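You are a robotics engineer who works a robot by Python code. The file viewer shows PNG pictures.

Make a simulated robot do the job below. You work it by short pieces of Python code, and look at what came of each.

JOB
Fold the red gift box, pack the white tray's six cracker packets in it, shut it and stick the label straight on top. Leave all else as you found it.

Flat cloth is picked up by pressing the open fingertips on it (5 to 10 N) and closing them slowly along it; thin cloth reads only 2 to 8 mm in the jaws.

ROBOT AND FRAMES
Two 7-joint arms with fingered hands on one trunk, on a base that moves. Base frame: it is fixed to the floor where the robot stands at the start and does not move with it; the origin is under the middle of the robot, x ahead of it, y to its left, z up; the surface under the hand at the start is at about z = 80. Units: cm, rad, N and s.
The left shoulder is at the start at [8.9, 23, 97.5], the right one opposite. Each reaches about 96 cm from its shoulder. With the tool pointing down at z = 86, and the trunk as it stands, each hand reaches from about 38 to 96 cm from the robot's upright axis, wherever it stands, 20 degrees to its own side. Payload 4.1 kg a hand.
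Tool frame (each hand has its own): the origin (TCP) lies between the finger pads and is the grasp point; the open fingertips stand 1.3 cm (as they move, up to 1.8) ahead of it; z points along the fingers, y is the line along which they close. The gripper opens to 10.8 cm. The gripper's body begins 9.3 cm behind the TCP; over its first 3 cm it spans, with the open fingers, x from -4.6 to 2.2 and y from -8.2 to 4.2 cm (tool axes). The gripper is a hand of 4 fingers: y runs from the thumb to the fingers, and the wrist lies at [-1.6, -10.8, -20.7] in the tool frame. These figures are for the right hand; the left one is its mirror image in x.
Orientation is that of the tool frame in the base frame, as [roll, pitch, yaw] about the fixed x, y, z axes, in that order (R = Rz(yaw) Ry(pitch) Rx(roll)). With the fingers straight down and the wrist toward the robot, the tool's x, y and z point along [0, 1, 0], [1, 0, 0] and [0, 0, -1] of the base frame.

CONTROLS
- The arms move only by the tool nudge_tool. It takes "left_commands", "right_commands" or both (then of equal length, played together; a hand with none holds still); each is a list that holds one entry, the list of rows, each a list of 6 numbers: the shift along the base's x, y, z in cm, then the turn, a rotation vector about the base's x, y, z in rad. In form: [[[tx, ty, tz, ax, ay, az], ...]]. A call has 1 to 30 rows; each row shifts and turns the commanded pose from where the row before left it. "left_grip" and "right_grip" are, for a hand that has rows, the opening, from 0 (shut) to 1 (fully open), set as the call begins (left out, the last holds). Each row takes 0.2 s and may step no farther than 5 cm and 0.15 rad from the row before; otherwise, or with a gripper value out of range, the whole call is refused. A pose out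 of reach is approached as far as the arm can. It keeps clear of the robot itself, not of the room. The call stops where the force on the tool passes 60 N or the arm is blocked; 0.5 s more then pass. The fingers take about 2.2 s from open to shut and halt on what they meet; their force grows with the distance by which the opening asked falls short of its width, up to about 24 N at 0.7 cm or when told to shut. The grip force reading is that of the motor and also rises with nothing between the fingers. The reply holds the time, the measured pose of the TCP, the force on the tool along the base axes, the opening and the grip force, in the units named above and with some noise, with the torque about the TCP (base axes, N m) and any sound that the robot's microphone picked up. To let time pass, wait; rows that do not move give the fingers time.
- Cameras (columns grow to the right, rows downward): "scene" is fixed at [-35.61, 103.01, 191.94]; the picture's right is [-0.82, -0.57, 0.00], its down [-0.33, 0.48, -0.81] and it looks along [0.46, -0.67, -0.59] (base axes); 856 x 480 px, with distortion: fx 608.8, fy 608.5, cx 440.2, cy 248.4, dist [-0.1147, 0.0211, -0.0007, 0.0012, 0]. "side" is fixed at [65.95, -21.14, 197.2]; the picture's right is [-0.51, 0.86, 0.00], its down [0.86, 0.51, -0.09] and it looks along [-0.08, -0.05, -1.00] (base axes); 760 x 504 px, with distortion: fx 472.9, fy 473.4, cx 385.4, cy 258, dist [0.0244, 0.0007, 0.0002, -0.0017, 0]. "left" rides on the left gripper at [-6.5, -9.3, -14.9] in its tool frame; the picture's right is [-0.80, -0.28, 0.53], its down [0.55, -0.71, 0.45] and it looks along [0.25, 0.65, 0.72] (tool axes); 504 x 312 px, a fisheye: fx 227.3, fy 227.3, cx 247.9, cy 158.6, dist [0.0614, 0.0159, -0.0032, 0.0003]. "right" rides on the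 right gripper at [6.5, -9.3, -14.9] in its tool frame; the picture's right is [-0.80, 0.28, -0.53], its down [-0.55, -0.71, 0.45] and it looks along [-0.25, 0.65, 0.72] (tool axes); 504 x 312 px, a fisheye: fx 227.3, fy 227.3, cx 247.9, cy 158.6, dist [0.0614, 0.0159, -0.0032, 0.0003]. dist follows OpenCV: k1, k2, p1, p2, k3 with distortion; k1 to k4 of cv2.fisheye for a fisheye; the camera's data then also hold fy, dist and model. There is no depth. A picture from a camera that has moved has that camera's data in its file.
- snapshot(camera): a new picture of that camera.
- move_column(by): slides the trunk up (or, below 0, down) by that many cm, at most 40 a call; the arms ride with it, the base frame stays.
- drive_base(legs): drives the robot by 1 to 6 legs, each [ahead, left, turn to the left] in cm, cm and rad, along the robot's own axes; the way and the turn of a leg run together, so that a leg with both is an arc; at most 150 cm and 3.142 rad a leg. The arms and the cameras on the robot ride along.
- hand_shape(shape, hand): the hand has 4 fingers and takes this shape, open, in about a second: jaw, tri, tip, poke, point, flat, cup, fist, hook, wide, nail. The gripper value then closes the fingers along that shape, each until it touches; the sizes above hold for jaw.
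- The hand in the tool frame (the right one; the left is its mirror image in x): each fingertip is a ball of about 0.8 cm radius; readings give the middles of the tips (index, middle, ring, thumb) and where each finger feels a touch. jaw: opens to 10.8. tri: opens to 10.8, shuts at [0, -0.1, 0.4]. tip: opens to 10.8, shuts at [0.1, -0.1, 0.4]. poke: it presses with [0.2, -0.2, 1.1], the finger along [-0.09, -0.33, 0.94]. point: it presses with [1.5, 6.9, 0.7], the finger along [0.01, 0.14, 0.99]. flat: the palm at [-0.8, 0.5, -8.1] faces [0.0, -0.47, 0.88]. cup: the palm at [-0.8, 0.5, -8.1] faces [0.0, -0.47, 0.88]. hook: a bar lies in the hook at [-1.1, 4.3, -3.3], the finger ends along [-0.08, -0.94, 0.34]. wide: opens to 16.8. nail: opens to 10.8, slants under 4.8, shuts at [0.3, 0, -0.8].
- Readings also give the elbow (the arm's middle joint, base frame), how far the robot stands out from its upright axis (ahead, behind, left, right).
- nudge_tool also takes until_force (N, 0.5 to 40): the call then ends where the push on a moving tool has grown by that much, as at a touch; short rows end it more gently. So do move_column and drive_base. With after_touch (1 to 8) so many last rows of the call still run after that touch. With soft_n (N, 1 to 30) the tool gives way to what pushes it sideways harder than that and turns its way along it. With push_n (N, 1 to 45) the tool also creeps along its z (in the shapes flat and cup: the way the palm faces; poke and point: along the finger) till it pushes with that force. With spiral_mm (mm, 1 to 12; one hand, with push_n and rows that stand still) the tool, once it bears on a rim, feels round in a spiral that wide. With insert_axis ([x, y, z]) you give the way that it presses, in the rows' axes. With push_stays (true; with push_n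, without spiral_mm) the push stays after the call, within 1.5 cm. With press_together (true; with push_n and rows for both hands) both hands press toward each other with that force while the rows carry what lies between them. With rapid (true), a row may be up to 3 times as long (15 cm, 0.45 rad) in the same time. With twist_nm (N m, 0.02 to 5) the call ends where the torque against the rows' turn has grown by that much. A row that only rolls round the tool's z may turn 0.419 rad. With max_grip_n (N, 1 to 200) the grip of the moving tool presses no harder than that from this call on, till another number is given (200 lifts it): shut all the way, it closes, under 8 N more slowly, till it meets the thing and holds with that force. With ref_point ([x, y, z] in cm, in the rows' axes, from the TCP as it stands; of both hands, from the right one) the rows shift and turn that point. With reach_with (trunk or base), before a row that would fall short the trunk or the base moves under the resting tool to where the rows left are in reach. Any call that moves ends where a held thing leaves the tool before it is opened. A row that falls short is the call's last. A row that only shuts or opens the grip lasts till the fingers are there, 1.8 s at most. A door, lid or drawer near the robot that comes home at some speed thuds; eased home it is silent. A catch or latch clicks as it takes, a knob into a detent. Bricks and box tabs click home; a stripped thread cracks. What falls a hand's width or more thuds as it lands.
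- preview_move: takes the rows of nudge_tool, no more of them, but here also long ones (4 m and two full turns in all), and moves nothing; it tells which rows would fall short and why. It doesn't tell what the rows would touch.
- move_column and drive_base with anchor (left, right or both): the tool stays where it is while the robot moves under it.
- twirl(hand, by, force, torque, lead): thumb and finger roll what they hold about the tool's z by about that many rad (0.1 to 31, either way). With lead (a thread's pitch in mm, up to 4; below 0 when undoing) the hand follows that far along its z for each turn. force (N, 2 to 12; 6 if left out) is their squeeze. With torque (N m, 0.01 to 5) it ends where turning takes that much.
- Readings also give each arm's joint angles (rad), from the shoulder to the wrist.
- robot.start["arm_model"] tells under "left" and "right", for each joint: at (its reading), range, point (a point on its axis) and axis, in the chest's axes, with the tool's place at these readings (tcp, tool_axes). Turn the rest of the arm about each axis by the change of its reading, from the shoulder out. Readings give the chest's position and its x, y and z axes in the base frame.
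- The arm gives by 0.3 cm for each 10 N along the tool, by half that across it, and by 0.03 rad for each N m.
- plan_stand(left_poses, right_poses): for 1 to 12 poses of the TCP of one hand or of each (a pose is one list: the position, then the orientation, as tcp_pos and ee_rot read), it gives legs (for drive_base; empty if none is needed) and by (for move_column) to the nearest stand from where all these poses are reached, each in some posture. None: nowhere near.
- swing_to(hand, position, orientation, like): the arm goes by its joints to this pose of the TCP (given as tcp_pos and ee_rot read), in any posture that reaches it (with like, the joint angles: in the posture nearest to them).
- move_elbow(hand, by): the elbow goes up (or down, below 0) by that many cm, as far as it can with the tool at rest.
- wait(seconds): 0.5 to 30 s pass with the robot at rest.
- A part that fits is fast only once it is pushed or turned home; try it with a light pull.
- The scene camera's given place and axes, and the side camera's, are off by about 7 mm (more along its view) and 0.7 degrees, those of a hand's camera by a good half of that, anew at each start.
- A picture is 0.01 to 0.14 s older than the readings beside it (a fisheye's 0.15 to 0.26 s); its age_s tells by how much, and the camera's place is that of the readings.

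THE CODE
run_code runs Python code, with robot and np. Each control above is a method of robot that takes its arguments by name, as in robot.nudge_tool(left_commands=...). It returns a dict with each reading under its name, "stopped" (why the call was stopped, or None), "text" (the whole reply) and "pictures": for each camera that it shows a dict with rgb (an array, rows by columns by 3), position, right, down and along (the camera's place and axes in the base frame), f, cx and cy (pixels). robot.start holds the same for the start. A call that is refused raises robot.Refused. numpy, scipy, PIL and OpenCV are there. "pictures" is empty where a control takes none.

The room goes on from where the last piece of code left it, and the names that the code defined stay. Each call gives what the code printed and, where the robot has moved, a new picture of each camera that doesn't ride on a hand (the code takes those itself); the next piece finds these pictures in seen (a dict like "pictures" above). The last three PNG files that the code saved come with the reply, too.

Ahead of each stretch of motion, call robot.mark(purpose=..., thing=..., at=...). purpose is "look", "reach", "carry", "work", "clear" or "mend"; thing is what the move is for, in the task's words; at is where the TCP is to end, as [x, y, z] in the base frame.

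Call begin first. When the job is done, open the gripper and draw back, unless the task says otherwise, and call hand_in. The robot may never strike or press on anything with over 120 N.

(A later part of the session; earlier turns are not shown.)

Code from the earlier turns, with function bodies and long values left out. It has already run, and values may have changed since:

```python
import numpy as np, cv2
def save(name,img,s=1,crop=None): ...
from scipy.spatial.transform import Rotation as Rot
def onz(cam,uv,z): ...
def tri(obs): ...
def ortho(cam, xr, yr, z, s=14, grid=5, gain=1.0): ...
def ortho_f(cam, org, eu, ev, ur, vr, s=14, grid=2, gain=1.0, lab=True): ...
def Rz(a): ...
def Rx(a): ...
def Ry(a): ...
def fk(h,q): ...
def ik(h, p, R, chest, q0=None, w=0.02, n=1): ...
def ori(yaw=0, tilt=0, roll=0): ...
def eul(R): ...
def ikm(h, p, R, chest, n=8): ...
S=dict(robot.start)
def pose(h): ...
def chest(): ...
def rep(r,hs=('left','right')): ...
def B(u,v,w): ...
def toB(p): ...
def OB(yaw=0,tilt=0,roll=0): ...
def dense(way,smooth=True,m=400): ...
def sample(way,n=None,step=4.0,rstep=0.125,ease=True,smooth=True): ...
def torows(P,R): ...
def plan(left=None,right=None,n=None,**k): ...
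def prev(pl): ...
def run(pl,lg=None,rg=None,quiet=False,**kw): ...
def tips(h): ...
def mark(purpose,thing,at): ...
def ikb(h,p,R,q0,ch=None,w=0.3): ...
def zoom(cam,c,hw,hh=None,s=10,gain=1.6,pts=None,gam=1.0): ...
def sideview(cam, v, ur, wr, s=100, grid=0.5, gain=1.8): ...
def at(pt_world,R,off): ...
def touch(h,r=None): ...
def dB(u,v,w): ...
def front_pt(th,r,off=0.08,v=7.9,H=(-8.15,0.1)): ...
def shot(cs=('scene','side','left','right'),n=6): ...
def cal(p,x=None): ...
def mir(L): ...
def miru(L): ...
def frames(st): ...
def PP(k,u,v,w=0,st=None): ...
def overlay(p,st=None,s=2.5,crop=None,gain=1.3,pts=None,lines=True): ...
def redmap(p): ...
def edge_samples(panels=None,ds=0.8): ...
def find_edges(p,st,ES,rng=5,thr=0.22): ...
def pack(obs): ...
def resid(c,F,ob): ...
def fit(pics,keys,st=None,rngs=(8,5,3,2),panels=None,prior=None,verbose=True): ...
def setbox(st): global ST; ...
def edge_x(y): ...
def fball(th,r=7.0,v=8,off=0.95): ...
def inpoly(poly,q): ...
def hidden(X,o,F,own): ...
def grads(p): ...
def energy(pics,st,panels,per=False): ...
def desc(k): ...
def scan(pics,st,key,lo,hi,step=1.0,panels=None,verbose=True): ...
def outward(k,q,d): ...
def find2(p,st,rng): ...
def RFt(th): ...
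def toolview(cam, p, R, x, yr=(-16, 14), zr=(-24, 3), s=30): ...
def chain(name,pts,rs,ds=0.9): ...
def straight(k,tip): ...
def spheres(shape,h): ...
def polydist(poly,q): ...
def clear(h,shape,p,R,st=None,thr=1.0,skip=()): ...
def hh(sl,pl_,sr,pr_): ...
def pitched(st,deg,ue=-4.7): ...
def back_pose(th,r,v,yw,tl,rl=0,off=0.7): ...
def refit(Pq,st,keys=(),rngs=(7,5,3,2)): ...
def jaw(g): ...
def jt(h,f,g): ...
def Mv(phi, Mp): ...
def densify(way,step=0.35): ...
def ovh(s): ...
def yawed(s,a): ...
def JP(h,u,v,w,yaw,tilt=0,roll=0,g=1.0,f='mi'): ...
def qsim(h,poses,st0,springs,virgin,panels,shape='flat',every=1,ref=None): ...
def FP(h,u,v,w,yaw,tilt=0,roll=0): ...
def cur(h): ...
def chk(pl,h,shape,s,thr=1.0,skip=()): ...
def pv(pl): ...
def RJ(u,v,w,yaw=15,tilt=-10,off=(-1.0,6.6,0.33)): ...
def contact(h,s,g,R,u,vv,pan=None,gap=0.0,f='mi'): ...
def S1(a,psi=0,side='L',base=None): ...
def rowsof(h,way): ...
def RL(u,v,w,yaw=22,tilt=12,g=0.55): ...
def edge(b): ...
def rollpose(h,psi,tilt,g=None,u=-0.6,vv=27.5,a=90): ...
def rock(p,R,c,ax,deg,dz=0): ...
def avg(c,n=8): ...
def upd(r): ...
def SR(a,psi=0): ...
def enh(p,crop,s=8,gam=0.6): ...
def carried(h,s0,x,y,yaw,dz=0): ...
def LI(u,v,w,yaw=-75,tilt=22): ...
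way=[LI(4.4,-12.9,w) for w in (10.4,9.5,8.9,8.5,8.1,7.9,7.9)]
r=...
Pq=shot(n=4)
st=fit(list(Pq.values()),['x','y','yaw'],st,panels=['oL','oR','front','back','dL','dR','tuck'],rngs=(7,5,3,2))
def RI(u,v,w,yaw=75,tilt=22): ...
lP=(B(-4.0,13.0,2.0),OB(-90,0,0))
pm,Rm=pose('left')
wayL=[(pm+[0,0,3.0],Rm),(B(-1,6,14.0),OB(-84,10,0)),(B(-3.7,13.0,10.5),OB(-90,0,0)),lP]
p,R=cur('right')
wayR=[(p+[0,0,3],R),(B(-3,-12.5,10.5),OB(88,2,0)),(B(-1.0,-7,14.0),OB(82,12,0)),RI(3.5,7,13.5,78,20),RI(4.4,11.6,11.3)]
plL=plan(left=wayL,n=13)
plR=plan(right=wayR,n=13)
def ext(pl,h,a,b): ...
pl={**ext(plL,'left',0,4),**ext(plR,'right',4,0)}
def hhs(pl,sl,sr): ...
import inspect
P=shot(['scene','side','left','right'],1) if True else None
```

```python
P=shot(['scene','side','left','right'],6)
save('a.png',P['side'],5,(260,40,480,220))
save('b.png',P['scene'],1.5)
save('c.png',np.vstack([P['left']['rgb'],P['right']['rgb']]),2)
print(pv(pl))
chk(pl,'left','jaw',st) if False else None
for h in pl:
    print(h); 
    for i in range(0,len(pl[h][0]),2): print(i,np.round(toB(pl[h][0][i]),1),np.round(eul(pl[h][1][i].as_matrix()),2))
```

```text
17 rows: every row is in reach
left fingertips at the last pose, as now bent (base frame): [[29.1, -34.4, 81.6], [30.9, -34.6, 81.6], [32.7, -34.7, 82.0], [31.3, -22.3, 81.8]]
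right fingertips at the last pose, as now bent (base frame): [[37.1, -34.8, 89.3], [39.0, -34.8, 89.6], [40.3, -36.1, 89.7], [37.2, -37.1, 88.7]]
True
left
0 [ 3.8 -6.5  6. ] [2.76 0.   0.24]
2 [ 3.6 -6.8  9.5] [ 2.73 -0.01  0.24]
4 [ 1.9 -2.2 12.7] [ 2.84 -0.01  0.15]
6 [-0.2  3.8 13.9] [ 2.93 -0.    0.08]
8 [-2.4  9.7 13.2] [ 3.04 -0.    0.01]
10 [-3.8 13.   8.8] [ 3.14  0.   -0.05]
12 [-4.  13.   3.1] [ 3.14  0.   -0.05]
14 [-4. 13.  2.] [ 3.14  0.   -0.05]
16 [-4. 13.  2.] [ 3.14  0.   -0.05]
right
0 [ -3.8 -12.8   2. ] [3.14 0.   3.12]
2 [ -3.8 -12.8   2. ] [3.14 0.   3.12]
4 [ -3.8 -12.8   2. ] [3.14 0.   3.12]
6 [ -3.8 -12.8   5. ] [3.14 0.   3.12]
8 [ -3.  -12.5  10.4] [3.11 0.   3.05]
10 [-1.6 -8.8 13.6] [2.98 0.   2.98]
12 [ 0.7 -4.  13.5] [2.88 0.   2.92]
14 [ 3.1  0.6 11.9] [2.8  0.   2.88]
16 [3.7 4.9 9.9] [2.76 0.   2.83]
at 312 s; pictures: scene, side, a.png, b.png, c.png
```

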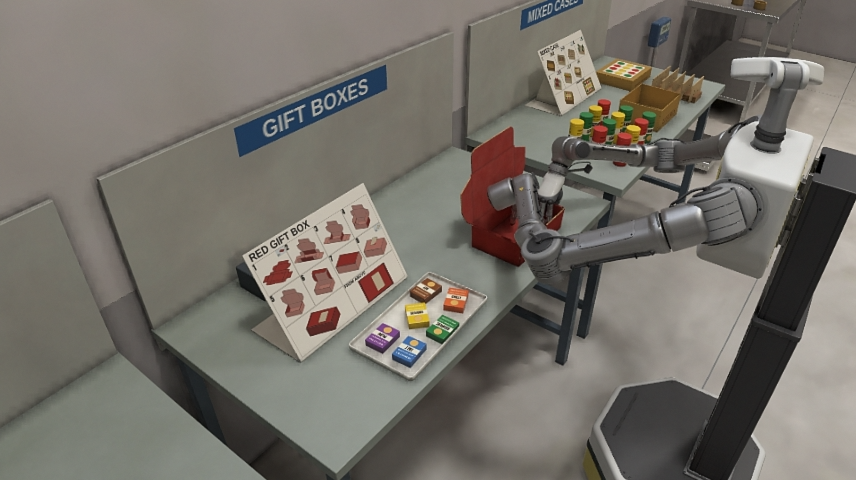

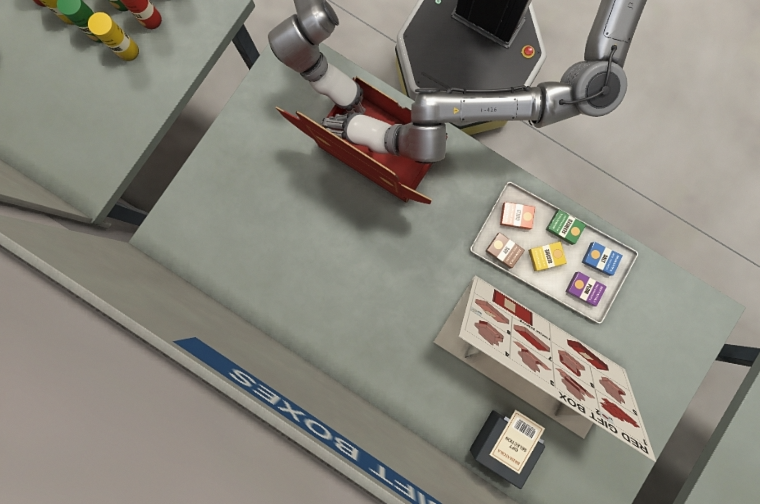

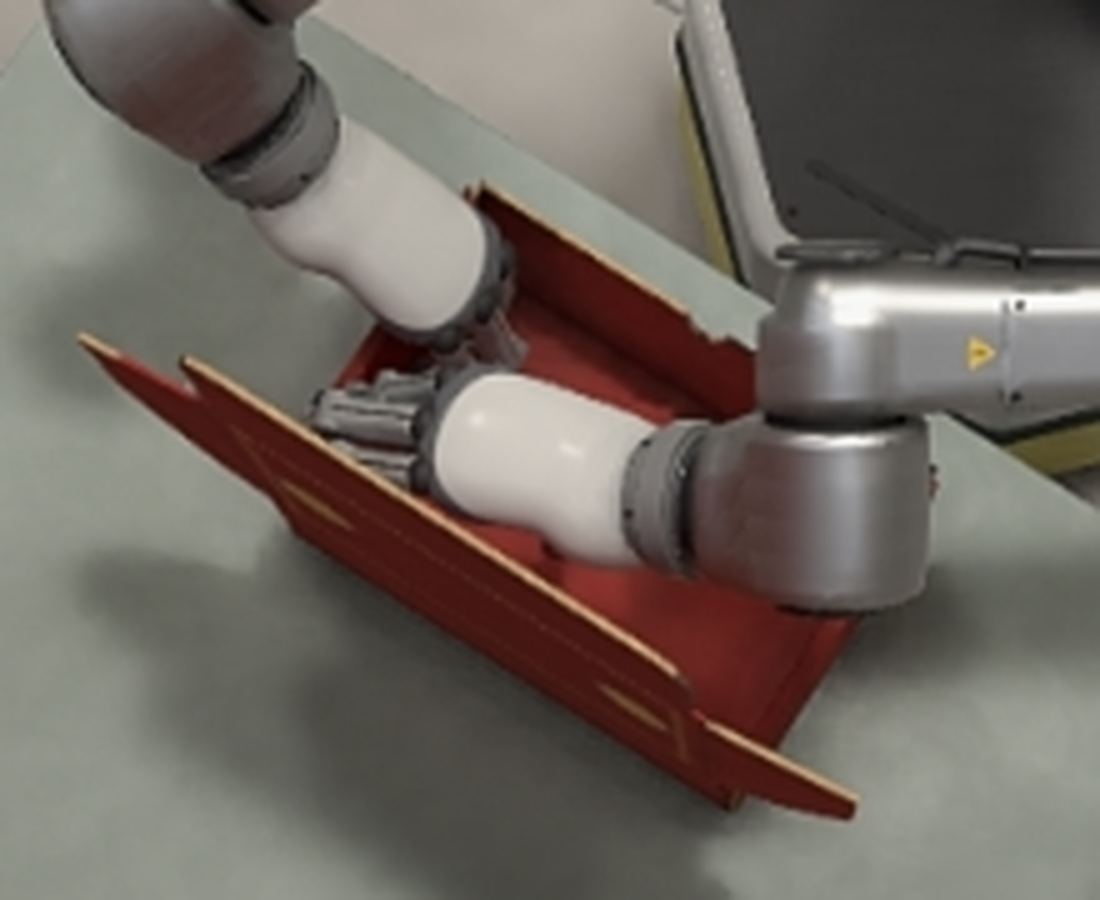

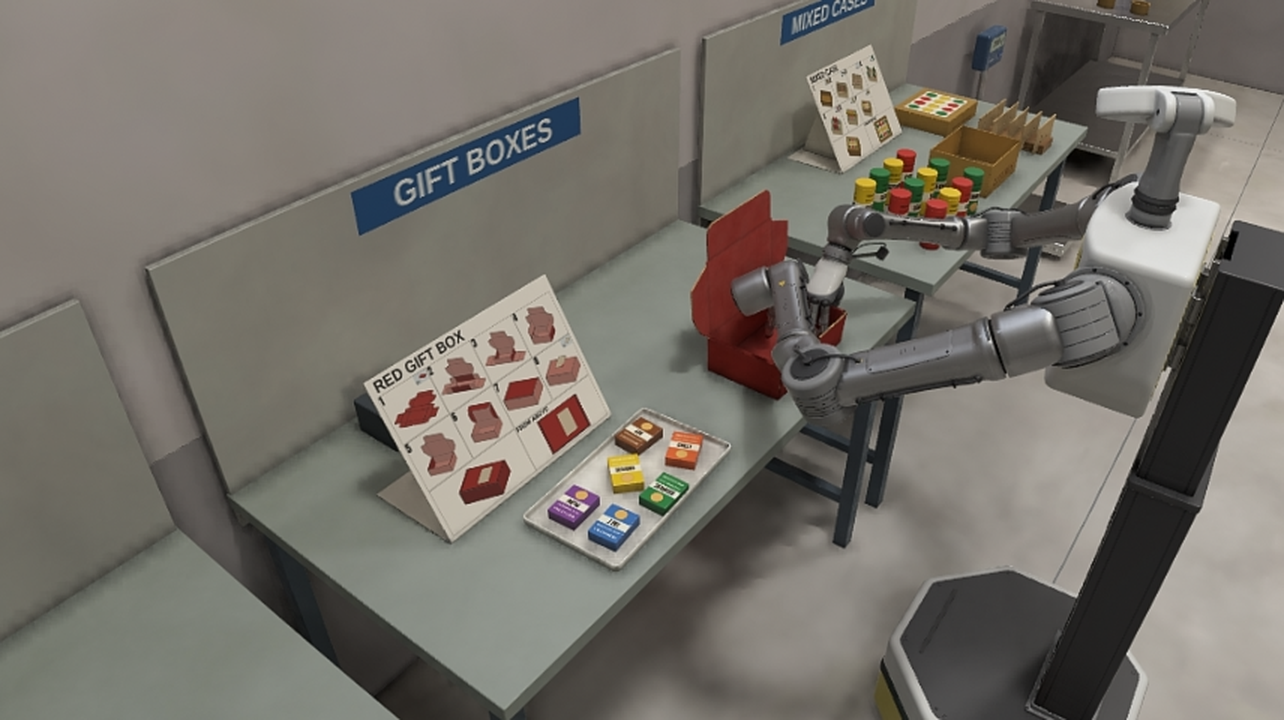

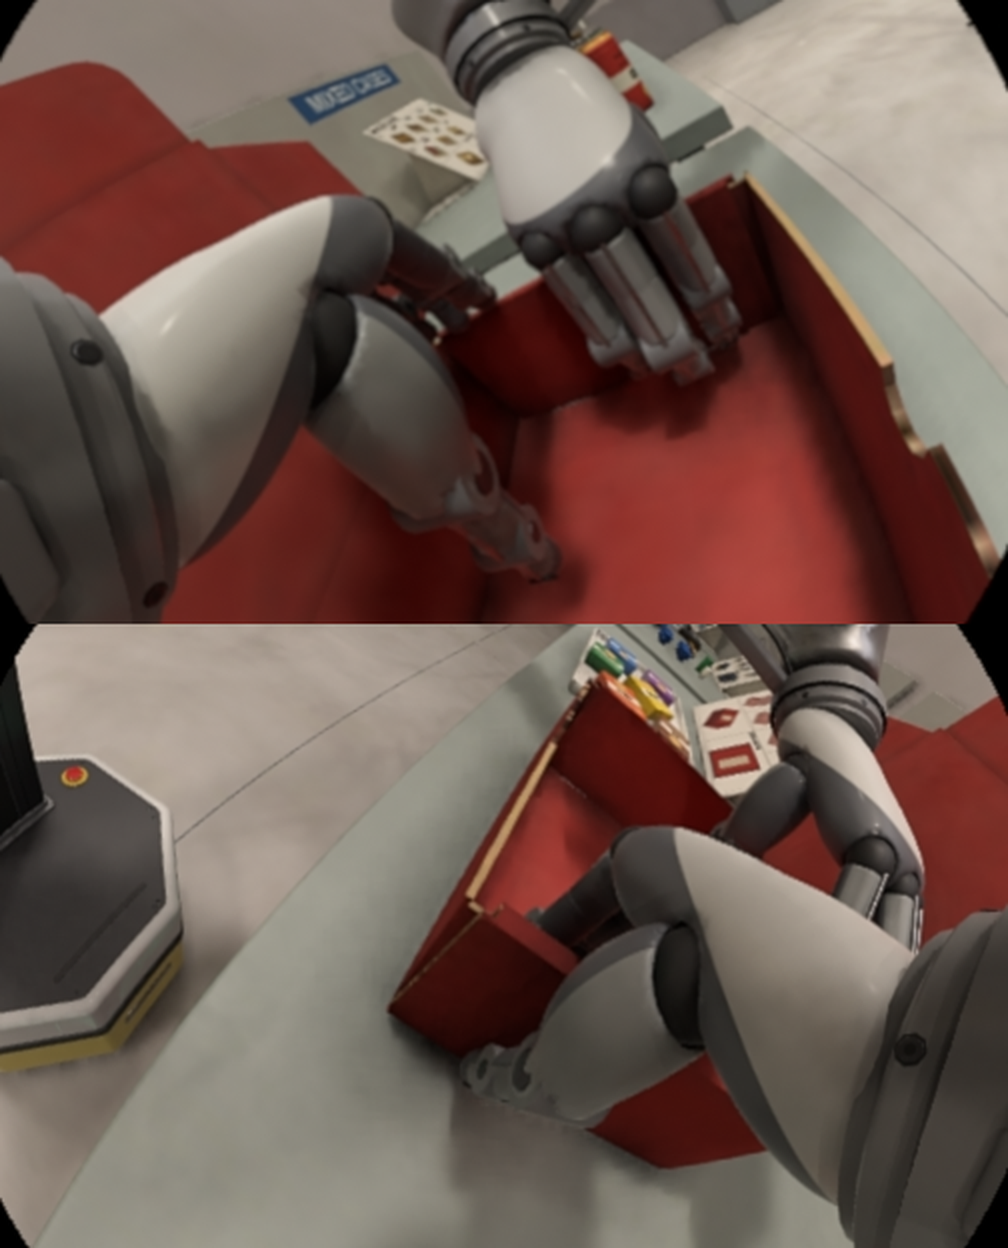

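```python
mark('reach','left side wall of the red gift box',pl['left'][0][-1])
r=run(pl,lg=1.0,rg=1.0,max_grip_n=200)
P=shot(['side','left','right'],4)
save('a.png',overlay(cal(P['side']),st,5,(260,40,480,220),1.3))
save('c.png',np.vstack([P['left']['rgb'],P['right']['rgb']]),2)
print({k:np.round(toB(v),2) for k,v in zip(['ix','mi','ri','th'],tips('left'))})
print({k:np.round(toB(v),2) for k,v in zip(['ix','mi','ri','th'],tips('right'))})
```

```text
t 316.4 stopped: None
  left [30.15, -28.43, 81.92] [3.14, 0.001, -0.05] F [0.8, -0.5, 1.3] op 10.48 0.0 q [0.937, 0.822, -1.044, 1.63, 1.679, -1.035, -0.838]
  right [37.54, -36.1, 89.39] [2.771, -0.004, 2.832] F [-0.2, -0.9, -0.3] op 10.57 0.0 q [0.827, 0.349, -0.644, 1.504, 1.22, -0.958, -0.461]
  | left joints allow a turn about the tool's z of: [1.396, -2.443] | right joints allow a turn about the tool's z of: [1.92, -1.396]
{'ix': array([-5.02,  7.16,  1.46]), 'mi': array([-3.14,  6.68,  1.53]), 'ri': array([-1.35,  6.7 ,  1.93]), 'th': array([-3.54, 18.88,  1.7 ])}
{'ix': array([ 4.24, 11.52, 11.22]), 'mi': array([ 6.17, 11.06, 11.21]), 'ri': array([ 7.85, 10.45, 11.56]), 'th': array([2.87, 0.02, 7.  ])}
at 316 s; pictures: scene, side, a.png, c.png
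```

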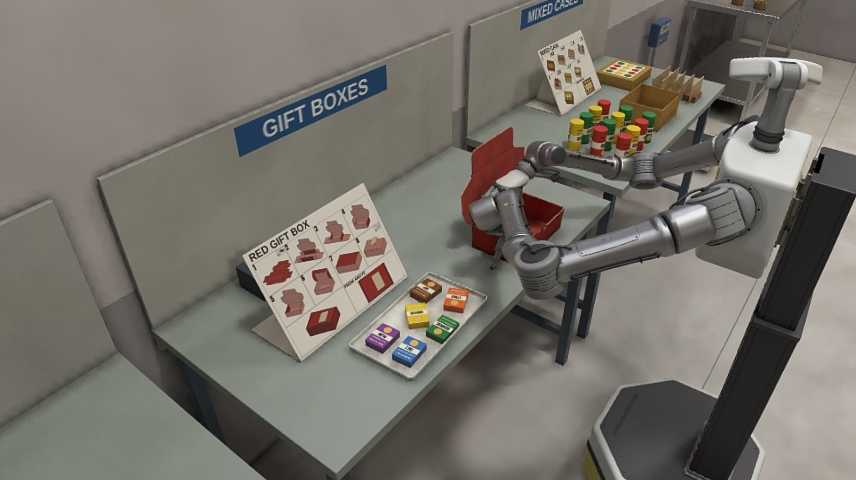

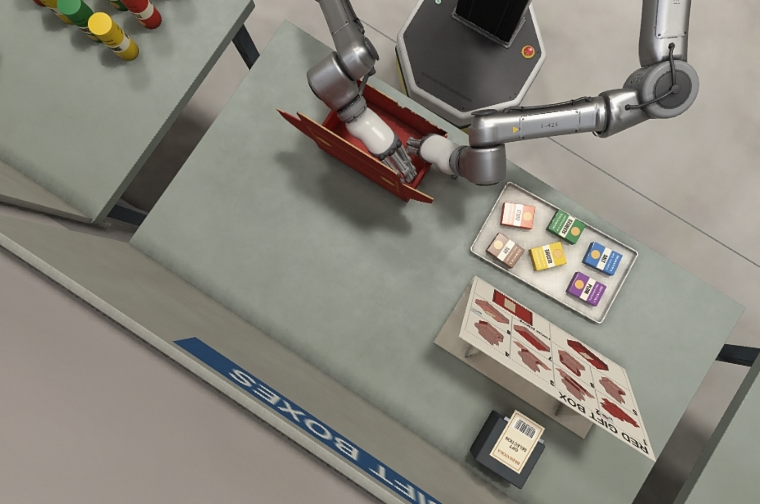

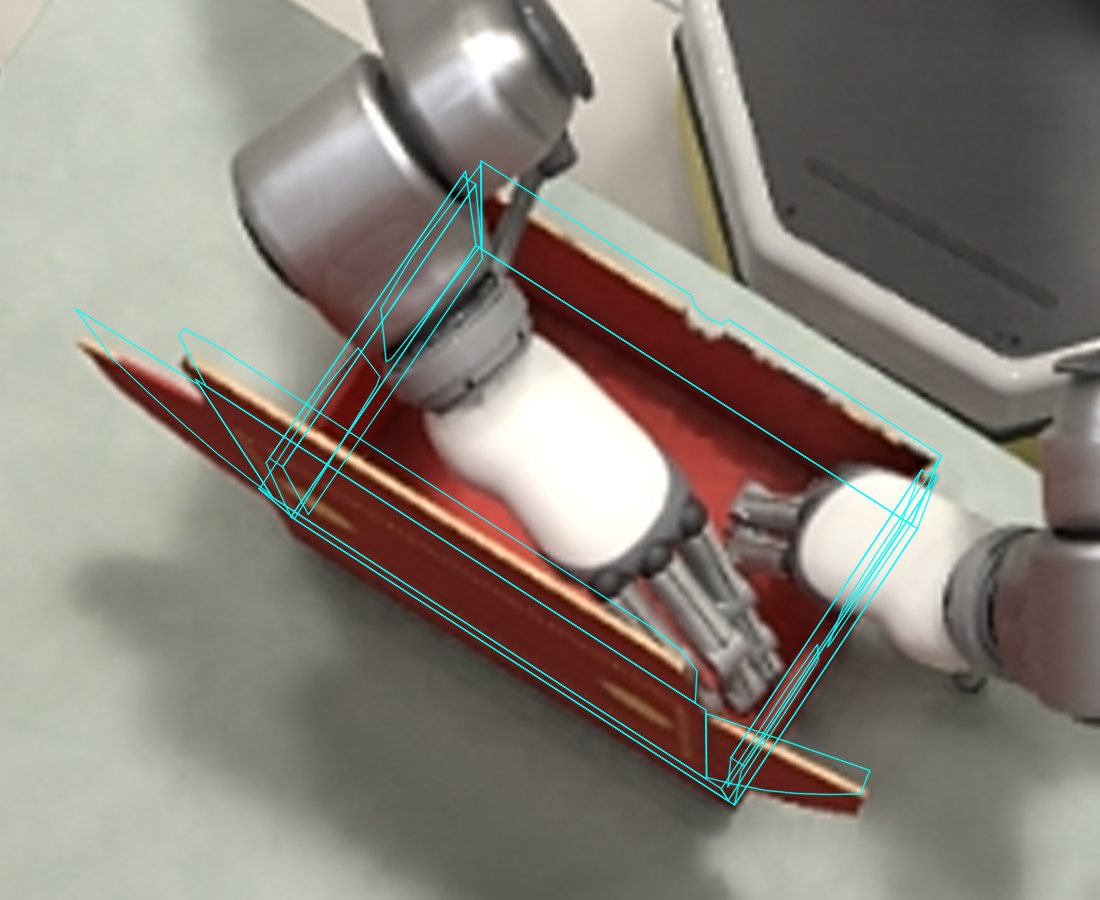

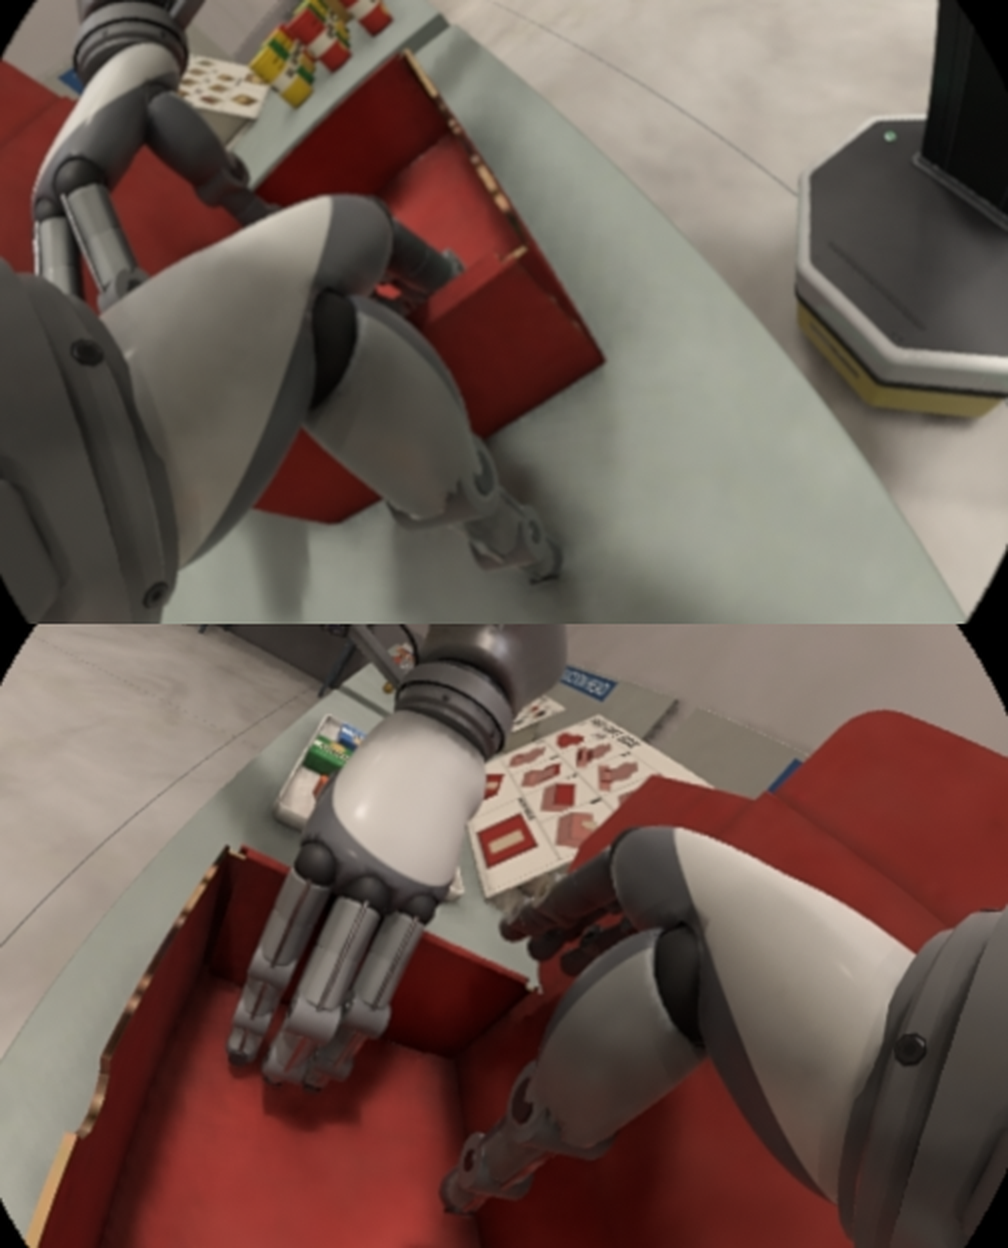

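```python
P=shot(['side','scene','left','right'],4)
save('a.png',overlay(P['side'],st,5,(260,40,480,220),1.3))
```

```text
at 316 s; pictures: a.png
```

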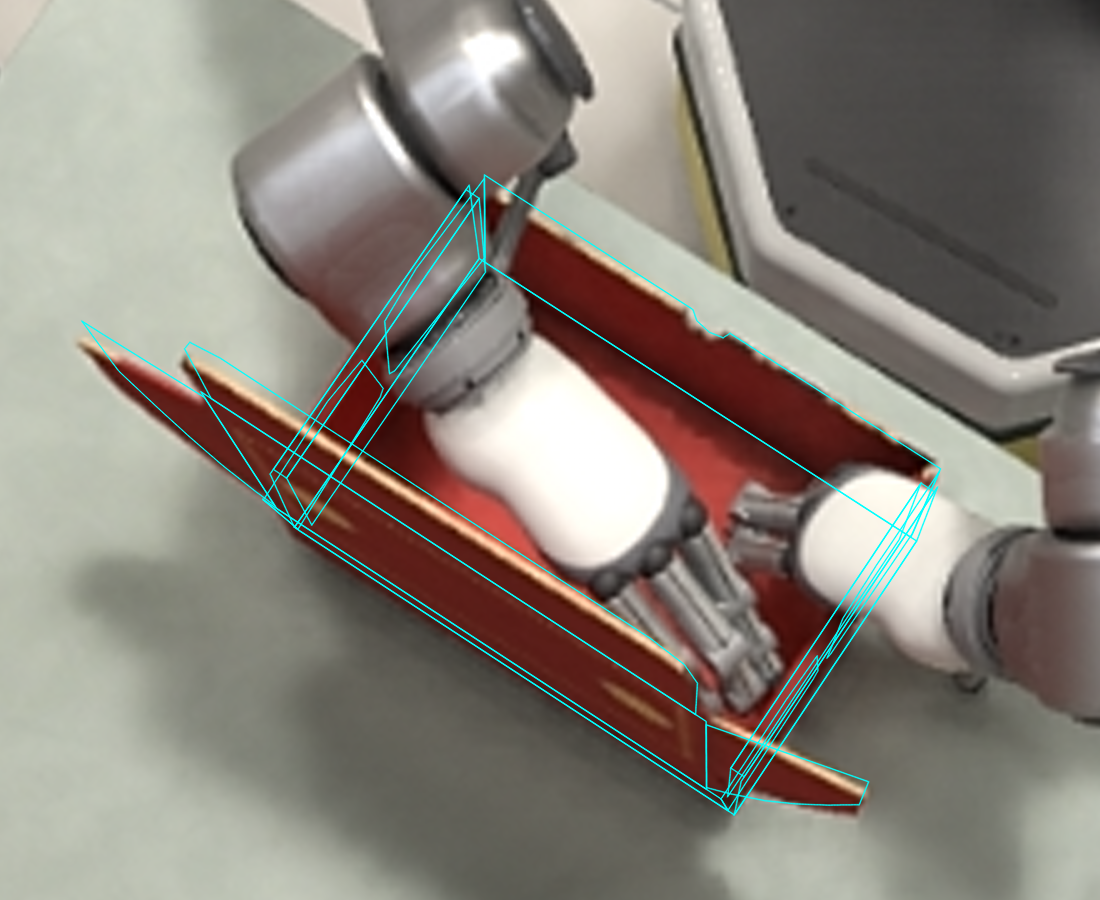

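```python
pics=[P['side'],P['scene'],P['left'],P['right']]
st2=fit(pics,['x','y','yaw'],st,panels=['oL','oR','front','back','dL','dR','tuck'],rngs=(5,3,2))
st2=scan(pics,st2,'lid',-2,14,0.5)
st2=fit(pics,['x','y','yaw'],st2,panels=['oL','oR','front','back','dL','dR','tuck'],rngs=(3,2))
save('a.png',overlay(P['side'],st2,5,(260,40,480,220),1.3))
save('c.png',np.vstack([overlay(P['left'],st2,2),overlay(P['right'],st2,2)]))
```

```text
[83, 117, 45, 13] {'x': np.float64(33.81), 'y': np.float64(-41.72), 'yaw': np.float64(-2.52)} res 0.61
lid best 5.0 per cam {'side': np.float64(9.5), 'scene': np.float64(5.0), 'left': np.float64(4.5), 'right': np.float64(5.5)}
[88, 119, 47, 13] {'x': np.float64(33.78), 'y': np.float64(-41.73), 'yaw': np.float64(-2.64)} res 0.66
at 316 s; pictures: a.png, c.png
```

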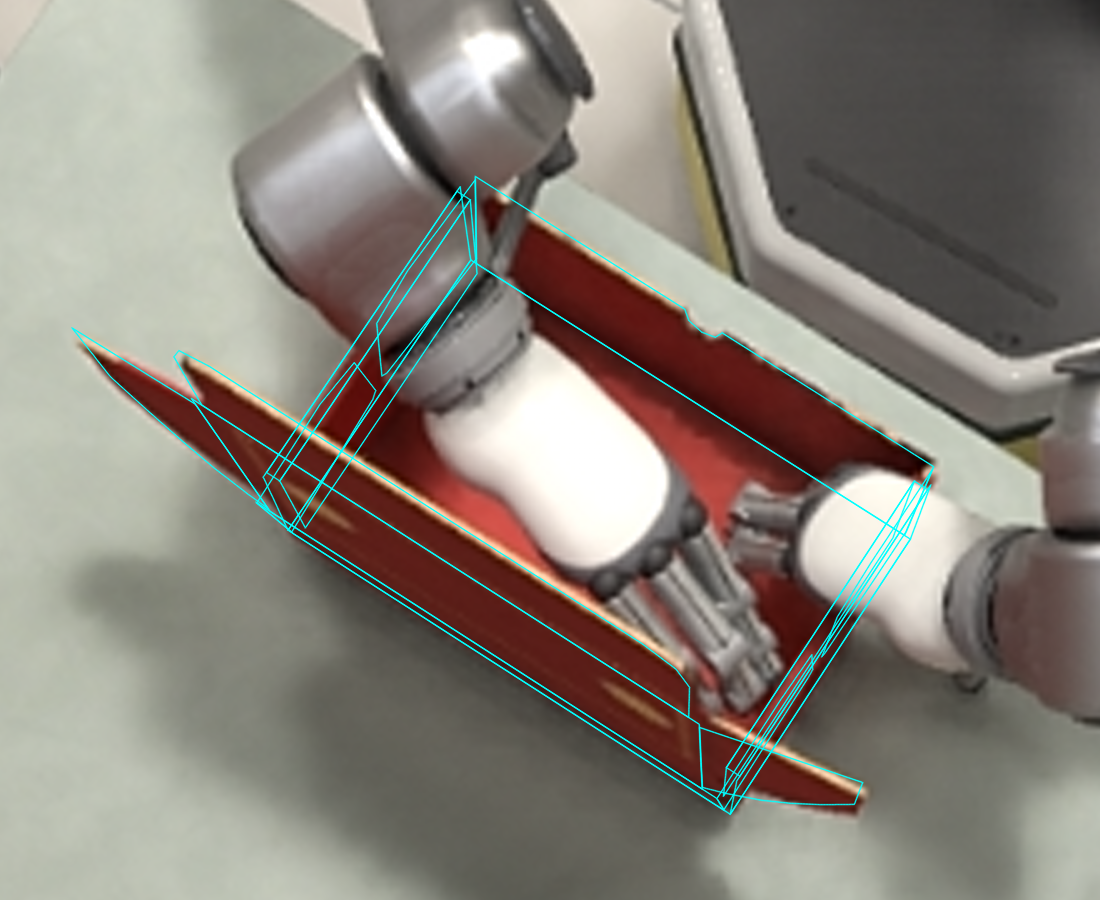

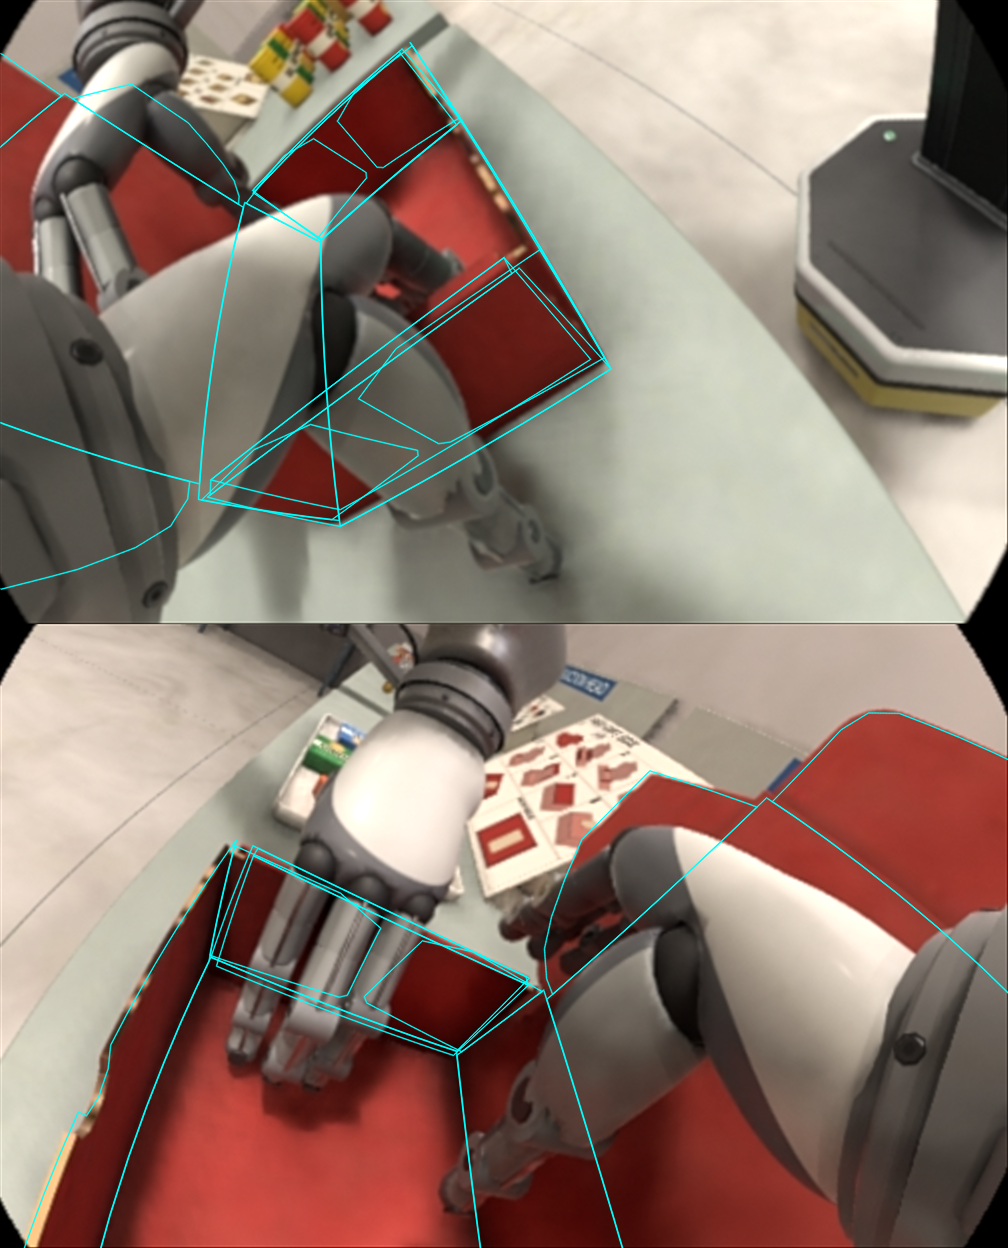

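```python
st=dict(st2,x=33.78,y=-41.65,yaw=-2.8); setbox(st)
lP=(B(-4,12.95,2),OB(-90,0,0))
mark('work','left inner wall of the red gift box',lP[0])
pl=plan(left=[lP],n=3); pl=ext(pl,'left',0,12) if False else pl
P_,R_=pl['left']
way=[(P_[i],R_[i].as_matrix()) for i in range(1,4)]+[lP]*13
pl=rowsof('left',way)
r=run(pl,lg=0.0)
print({k:np.round(toB(v),2) for k,v in zip(['ix','mi','ri','th'],tips('left'))}, touch('left'))
```

```text
t 320.1 stopped: None
  left [30.32, -28.62, 81.97] [3.14, 0.001, -0.052] F [0.1, -0.2, 0.1] op 0.53 3.7 q [0.941, 0.815, -1.044, 1.621, 1.677, -1.035, -0.838]
  | left_mean force: [-0.1, -0.07, -0.08] | left_touch: [[-0.8, 0.13, 0.48], [0.9, 0.13, 0.49], [2.73, 0.06, 0.12], [0.02, -1.0, 0.45]] | right_mean force: [-0.08, -0.09, -0.14] | left joints allow a turn about the tool's z of: [1.396, -2.443]
{'ix': array([-4.88, 11.99,  1.47]), 'mi': array([-3.07, 12.12,  1.5 ]), 'ri': array([-1.34, 12.2 ,  2.01]), 'th': array([-4.1 , 14.46,  1.5 ])} [[-4.89, 12.72, 1.49], [-3.19, 12.71, 1.48], [-1.36, 12.78, 1.85], [-4.07, 13.84, 1.52]]
at 320 s; pictures: scene, side
```

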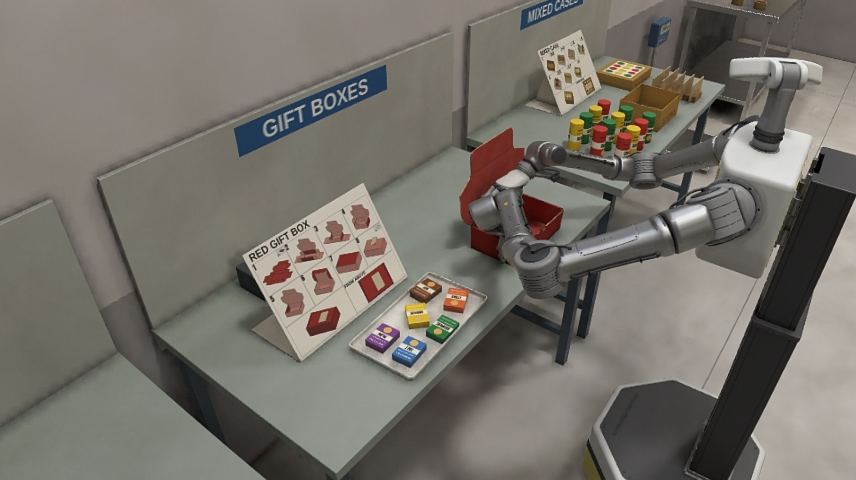

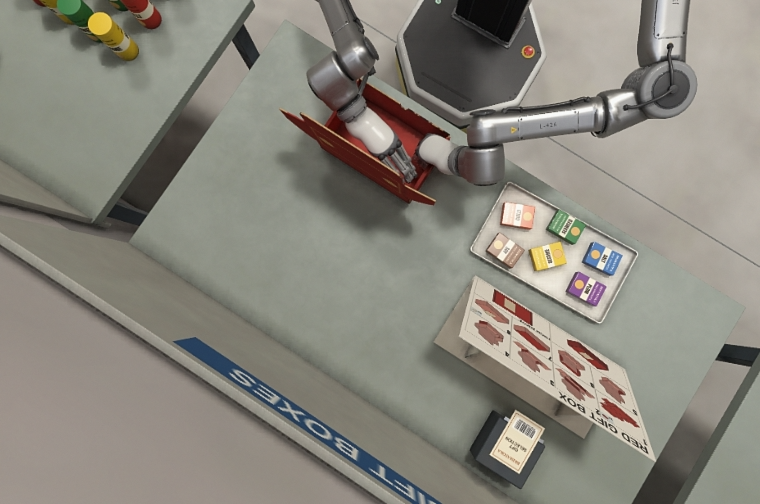

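```python
P=shot(['side','scene','left','right'],4); pics=list(P.values())
st=fit(pics,['x','y','yaw'],st,panels=['oL','oR','front','back','dL','dR','tuck'],rngs=(5,3,2)); setbox(st)
print(touch('left'))
save('c.png',np.vstack([overlay(P['left'],st,2),overlay(P['right'],st,2)]))
way=[RI(4.4,12.4,10.8),RI(4.4,13.05,10.0),RI(4.4,13.15,9.4),RI(4.4,13.15,9.0),RI(4.4,13.15,8.7),RI(4.4,13.15,8.4),RI(4.4,13.15,8.1),RI(4.4,13.15,8.1),RI(4.4,13.15,8.1)]
pl=rowsof('right',way)
chk(pl,'right','jaw',st,0.3) if False else None
for w in way[::2]: print(np.round(toB(w[0]+w[1]@jt('right','ix',1.0)),2),np.round(toB(w[0]+w[1]@jt('right','mi',1.0)),2),np.round(toB(w[0]+w[1]@jt('right','ri',1.0)),2))
```

```text
[87, 115, 45, 13] {'x': np.float64(33.72), 'y': np.float64(-40.96), 'yaw': np.float64(-3.43)} res 0.58
[[-4.93, 11.98, 1.49], [-3.23, 11.99, 1.48], [-1.4, 12.08, 1.85], [-4.12, 13.12, 1.52]]
[ 4.4 12.4 10.8] [ 6.24 11.91 10.8 ] [ 7.94 11.3  11.17]
[ 4.4  13.15  9.4 ] [ 6.24 12.66  9.4 ] [ 7.94 12.05  9.77]
[ 4.4  13.15  8.7 ] [ 6.24 12.66  8.7 ] [ 7.94 12.05  9.07]
[ 4.4  13.15  8.1 ] [ 6.24 12.66  8.1 ] [ 7.94 12.05  8.47]
[ 4.4  13.15  8.1 ] [ 6.24 12.66  8.1 ] [ 7.94 12.05  8.47]
at 320 s; pictures: c.png
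```

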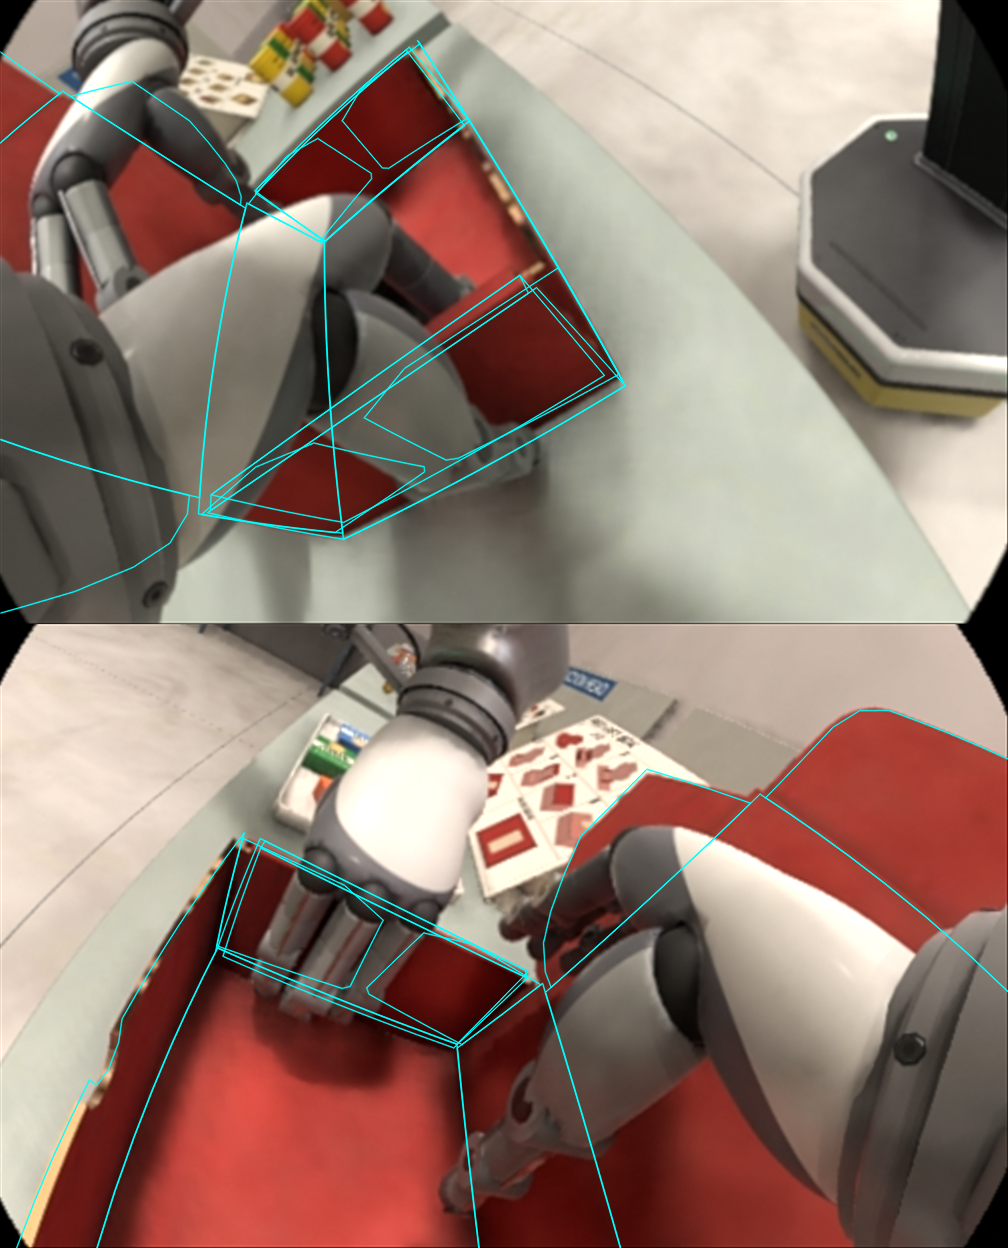

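```python
st['y']-=0.2; setbox(st)
vv=13.05
way=[RI(4.4,12.3,10.8),RI(4.4,vv-0.1,10.0),RI(4.4,vv,9.4),RI(4.4,vv,9.0),RI(4.4,vv,8.7),RI(4.4,vv,8.4),RI(4.4,vv,8.15),RI(4.4,vv,8.0),RI(4.4,vv,8.0),RI(4.4,vv,8.0)]
pl=rowsof('right',way)
mark('work','top of the left wall of the red gift box',way[-1][0])
r=run(pl)
rep(r,['left'])
print(touch('left'),touch('right'))
```

```text
t 322.7 stopped: None
  right [37.91, -34.29, 86.7] [2.742, 0.002, 2.822] F [-0.9, -1.1, 10.4] op 10.55 0.1 q [0.806, 0.3, -0.661, 1.436, 1.21, -0.89, -0.52]
  | left_mean force: [2.33, 0.25, -0.25] | left_touch: [[-0.85, 0.0, 0.39], [0.93, -0.14, 0.47], [2.76, -0.15, 0.04], [-0.09, -0.99, 0.34]] | right_mean force: [-0.85, -1.73, 9.27] | right_touch: [[0.8, 5.93, 0.91], [-1.33, 6.51, 1.15], -, -] | right joints allow a turn about the tool's z of: [1.571, -1.047]
t 322.7 stopped: None
  left [30.33, -28.62, 81.93] [3.14, 0.001, -0.05] F [1.8, 0.1, -0.4] op 0.02 24.6 q [0.941, 0.813, -1.042, 1.616, 1.679, -1.037, -0.843]
  | left_mean force: [2.33, 0.25, -0.25] | left_touch: [[-0.85, 0.0, 0.39], [0.93, -0.14, 0.47], [2.76, -0.15, 0.04], [-0.09, -0.99, 0.34]] | right_mean force: [-0.85, -1.73, 9.27] | right_touch: [[0.8, 5.93, 0.91], [-1.33, 6.51, 1.15], -, -] | right joints allow a turn about the tool's z of: [1.571, -1.047]
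[[-4.99, 12.31, 1.54], [-3.21, 12.46, 1.46], [-1.38, 12.49, 1.89], [-4.24, 13.31, 1.59]] [[4.49, 12.94, 8.17], [6.71, 13.0, 8.18], None, None]
at 323 s; pictures: scene, side
```

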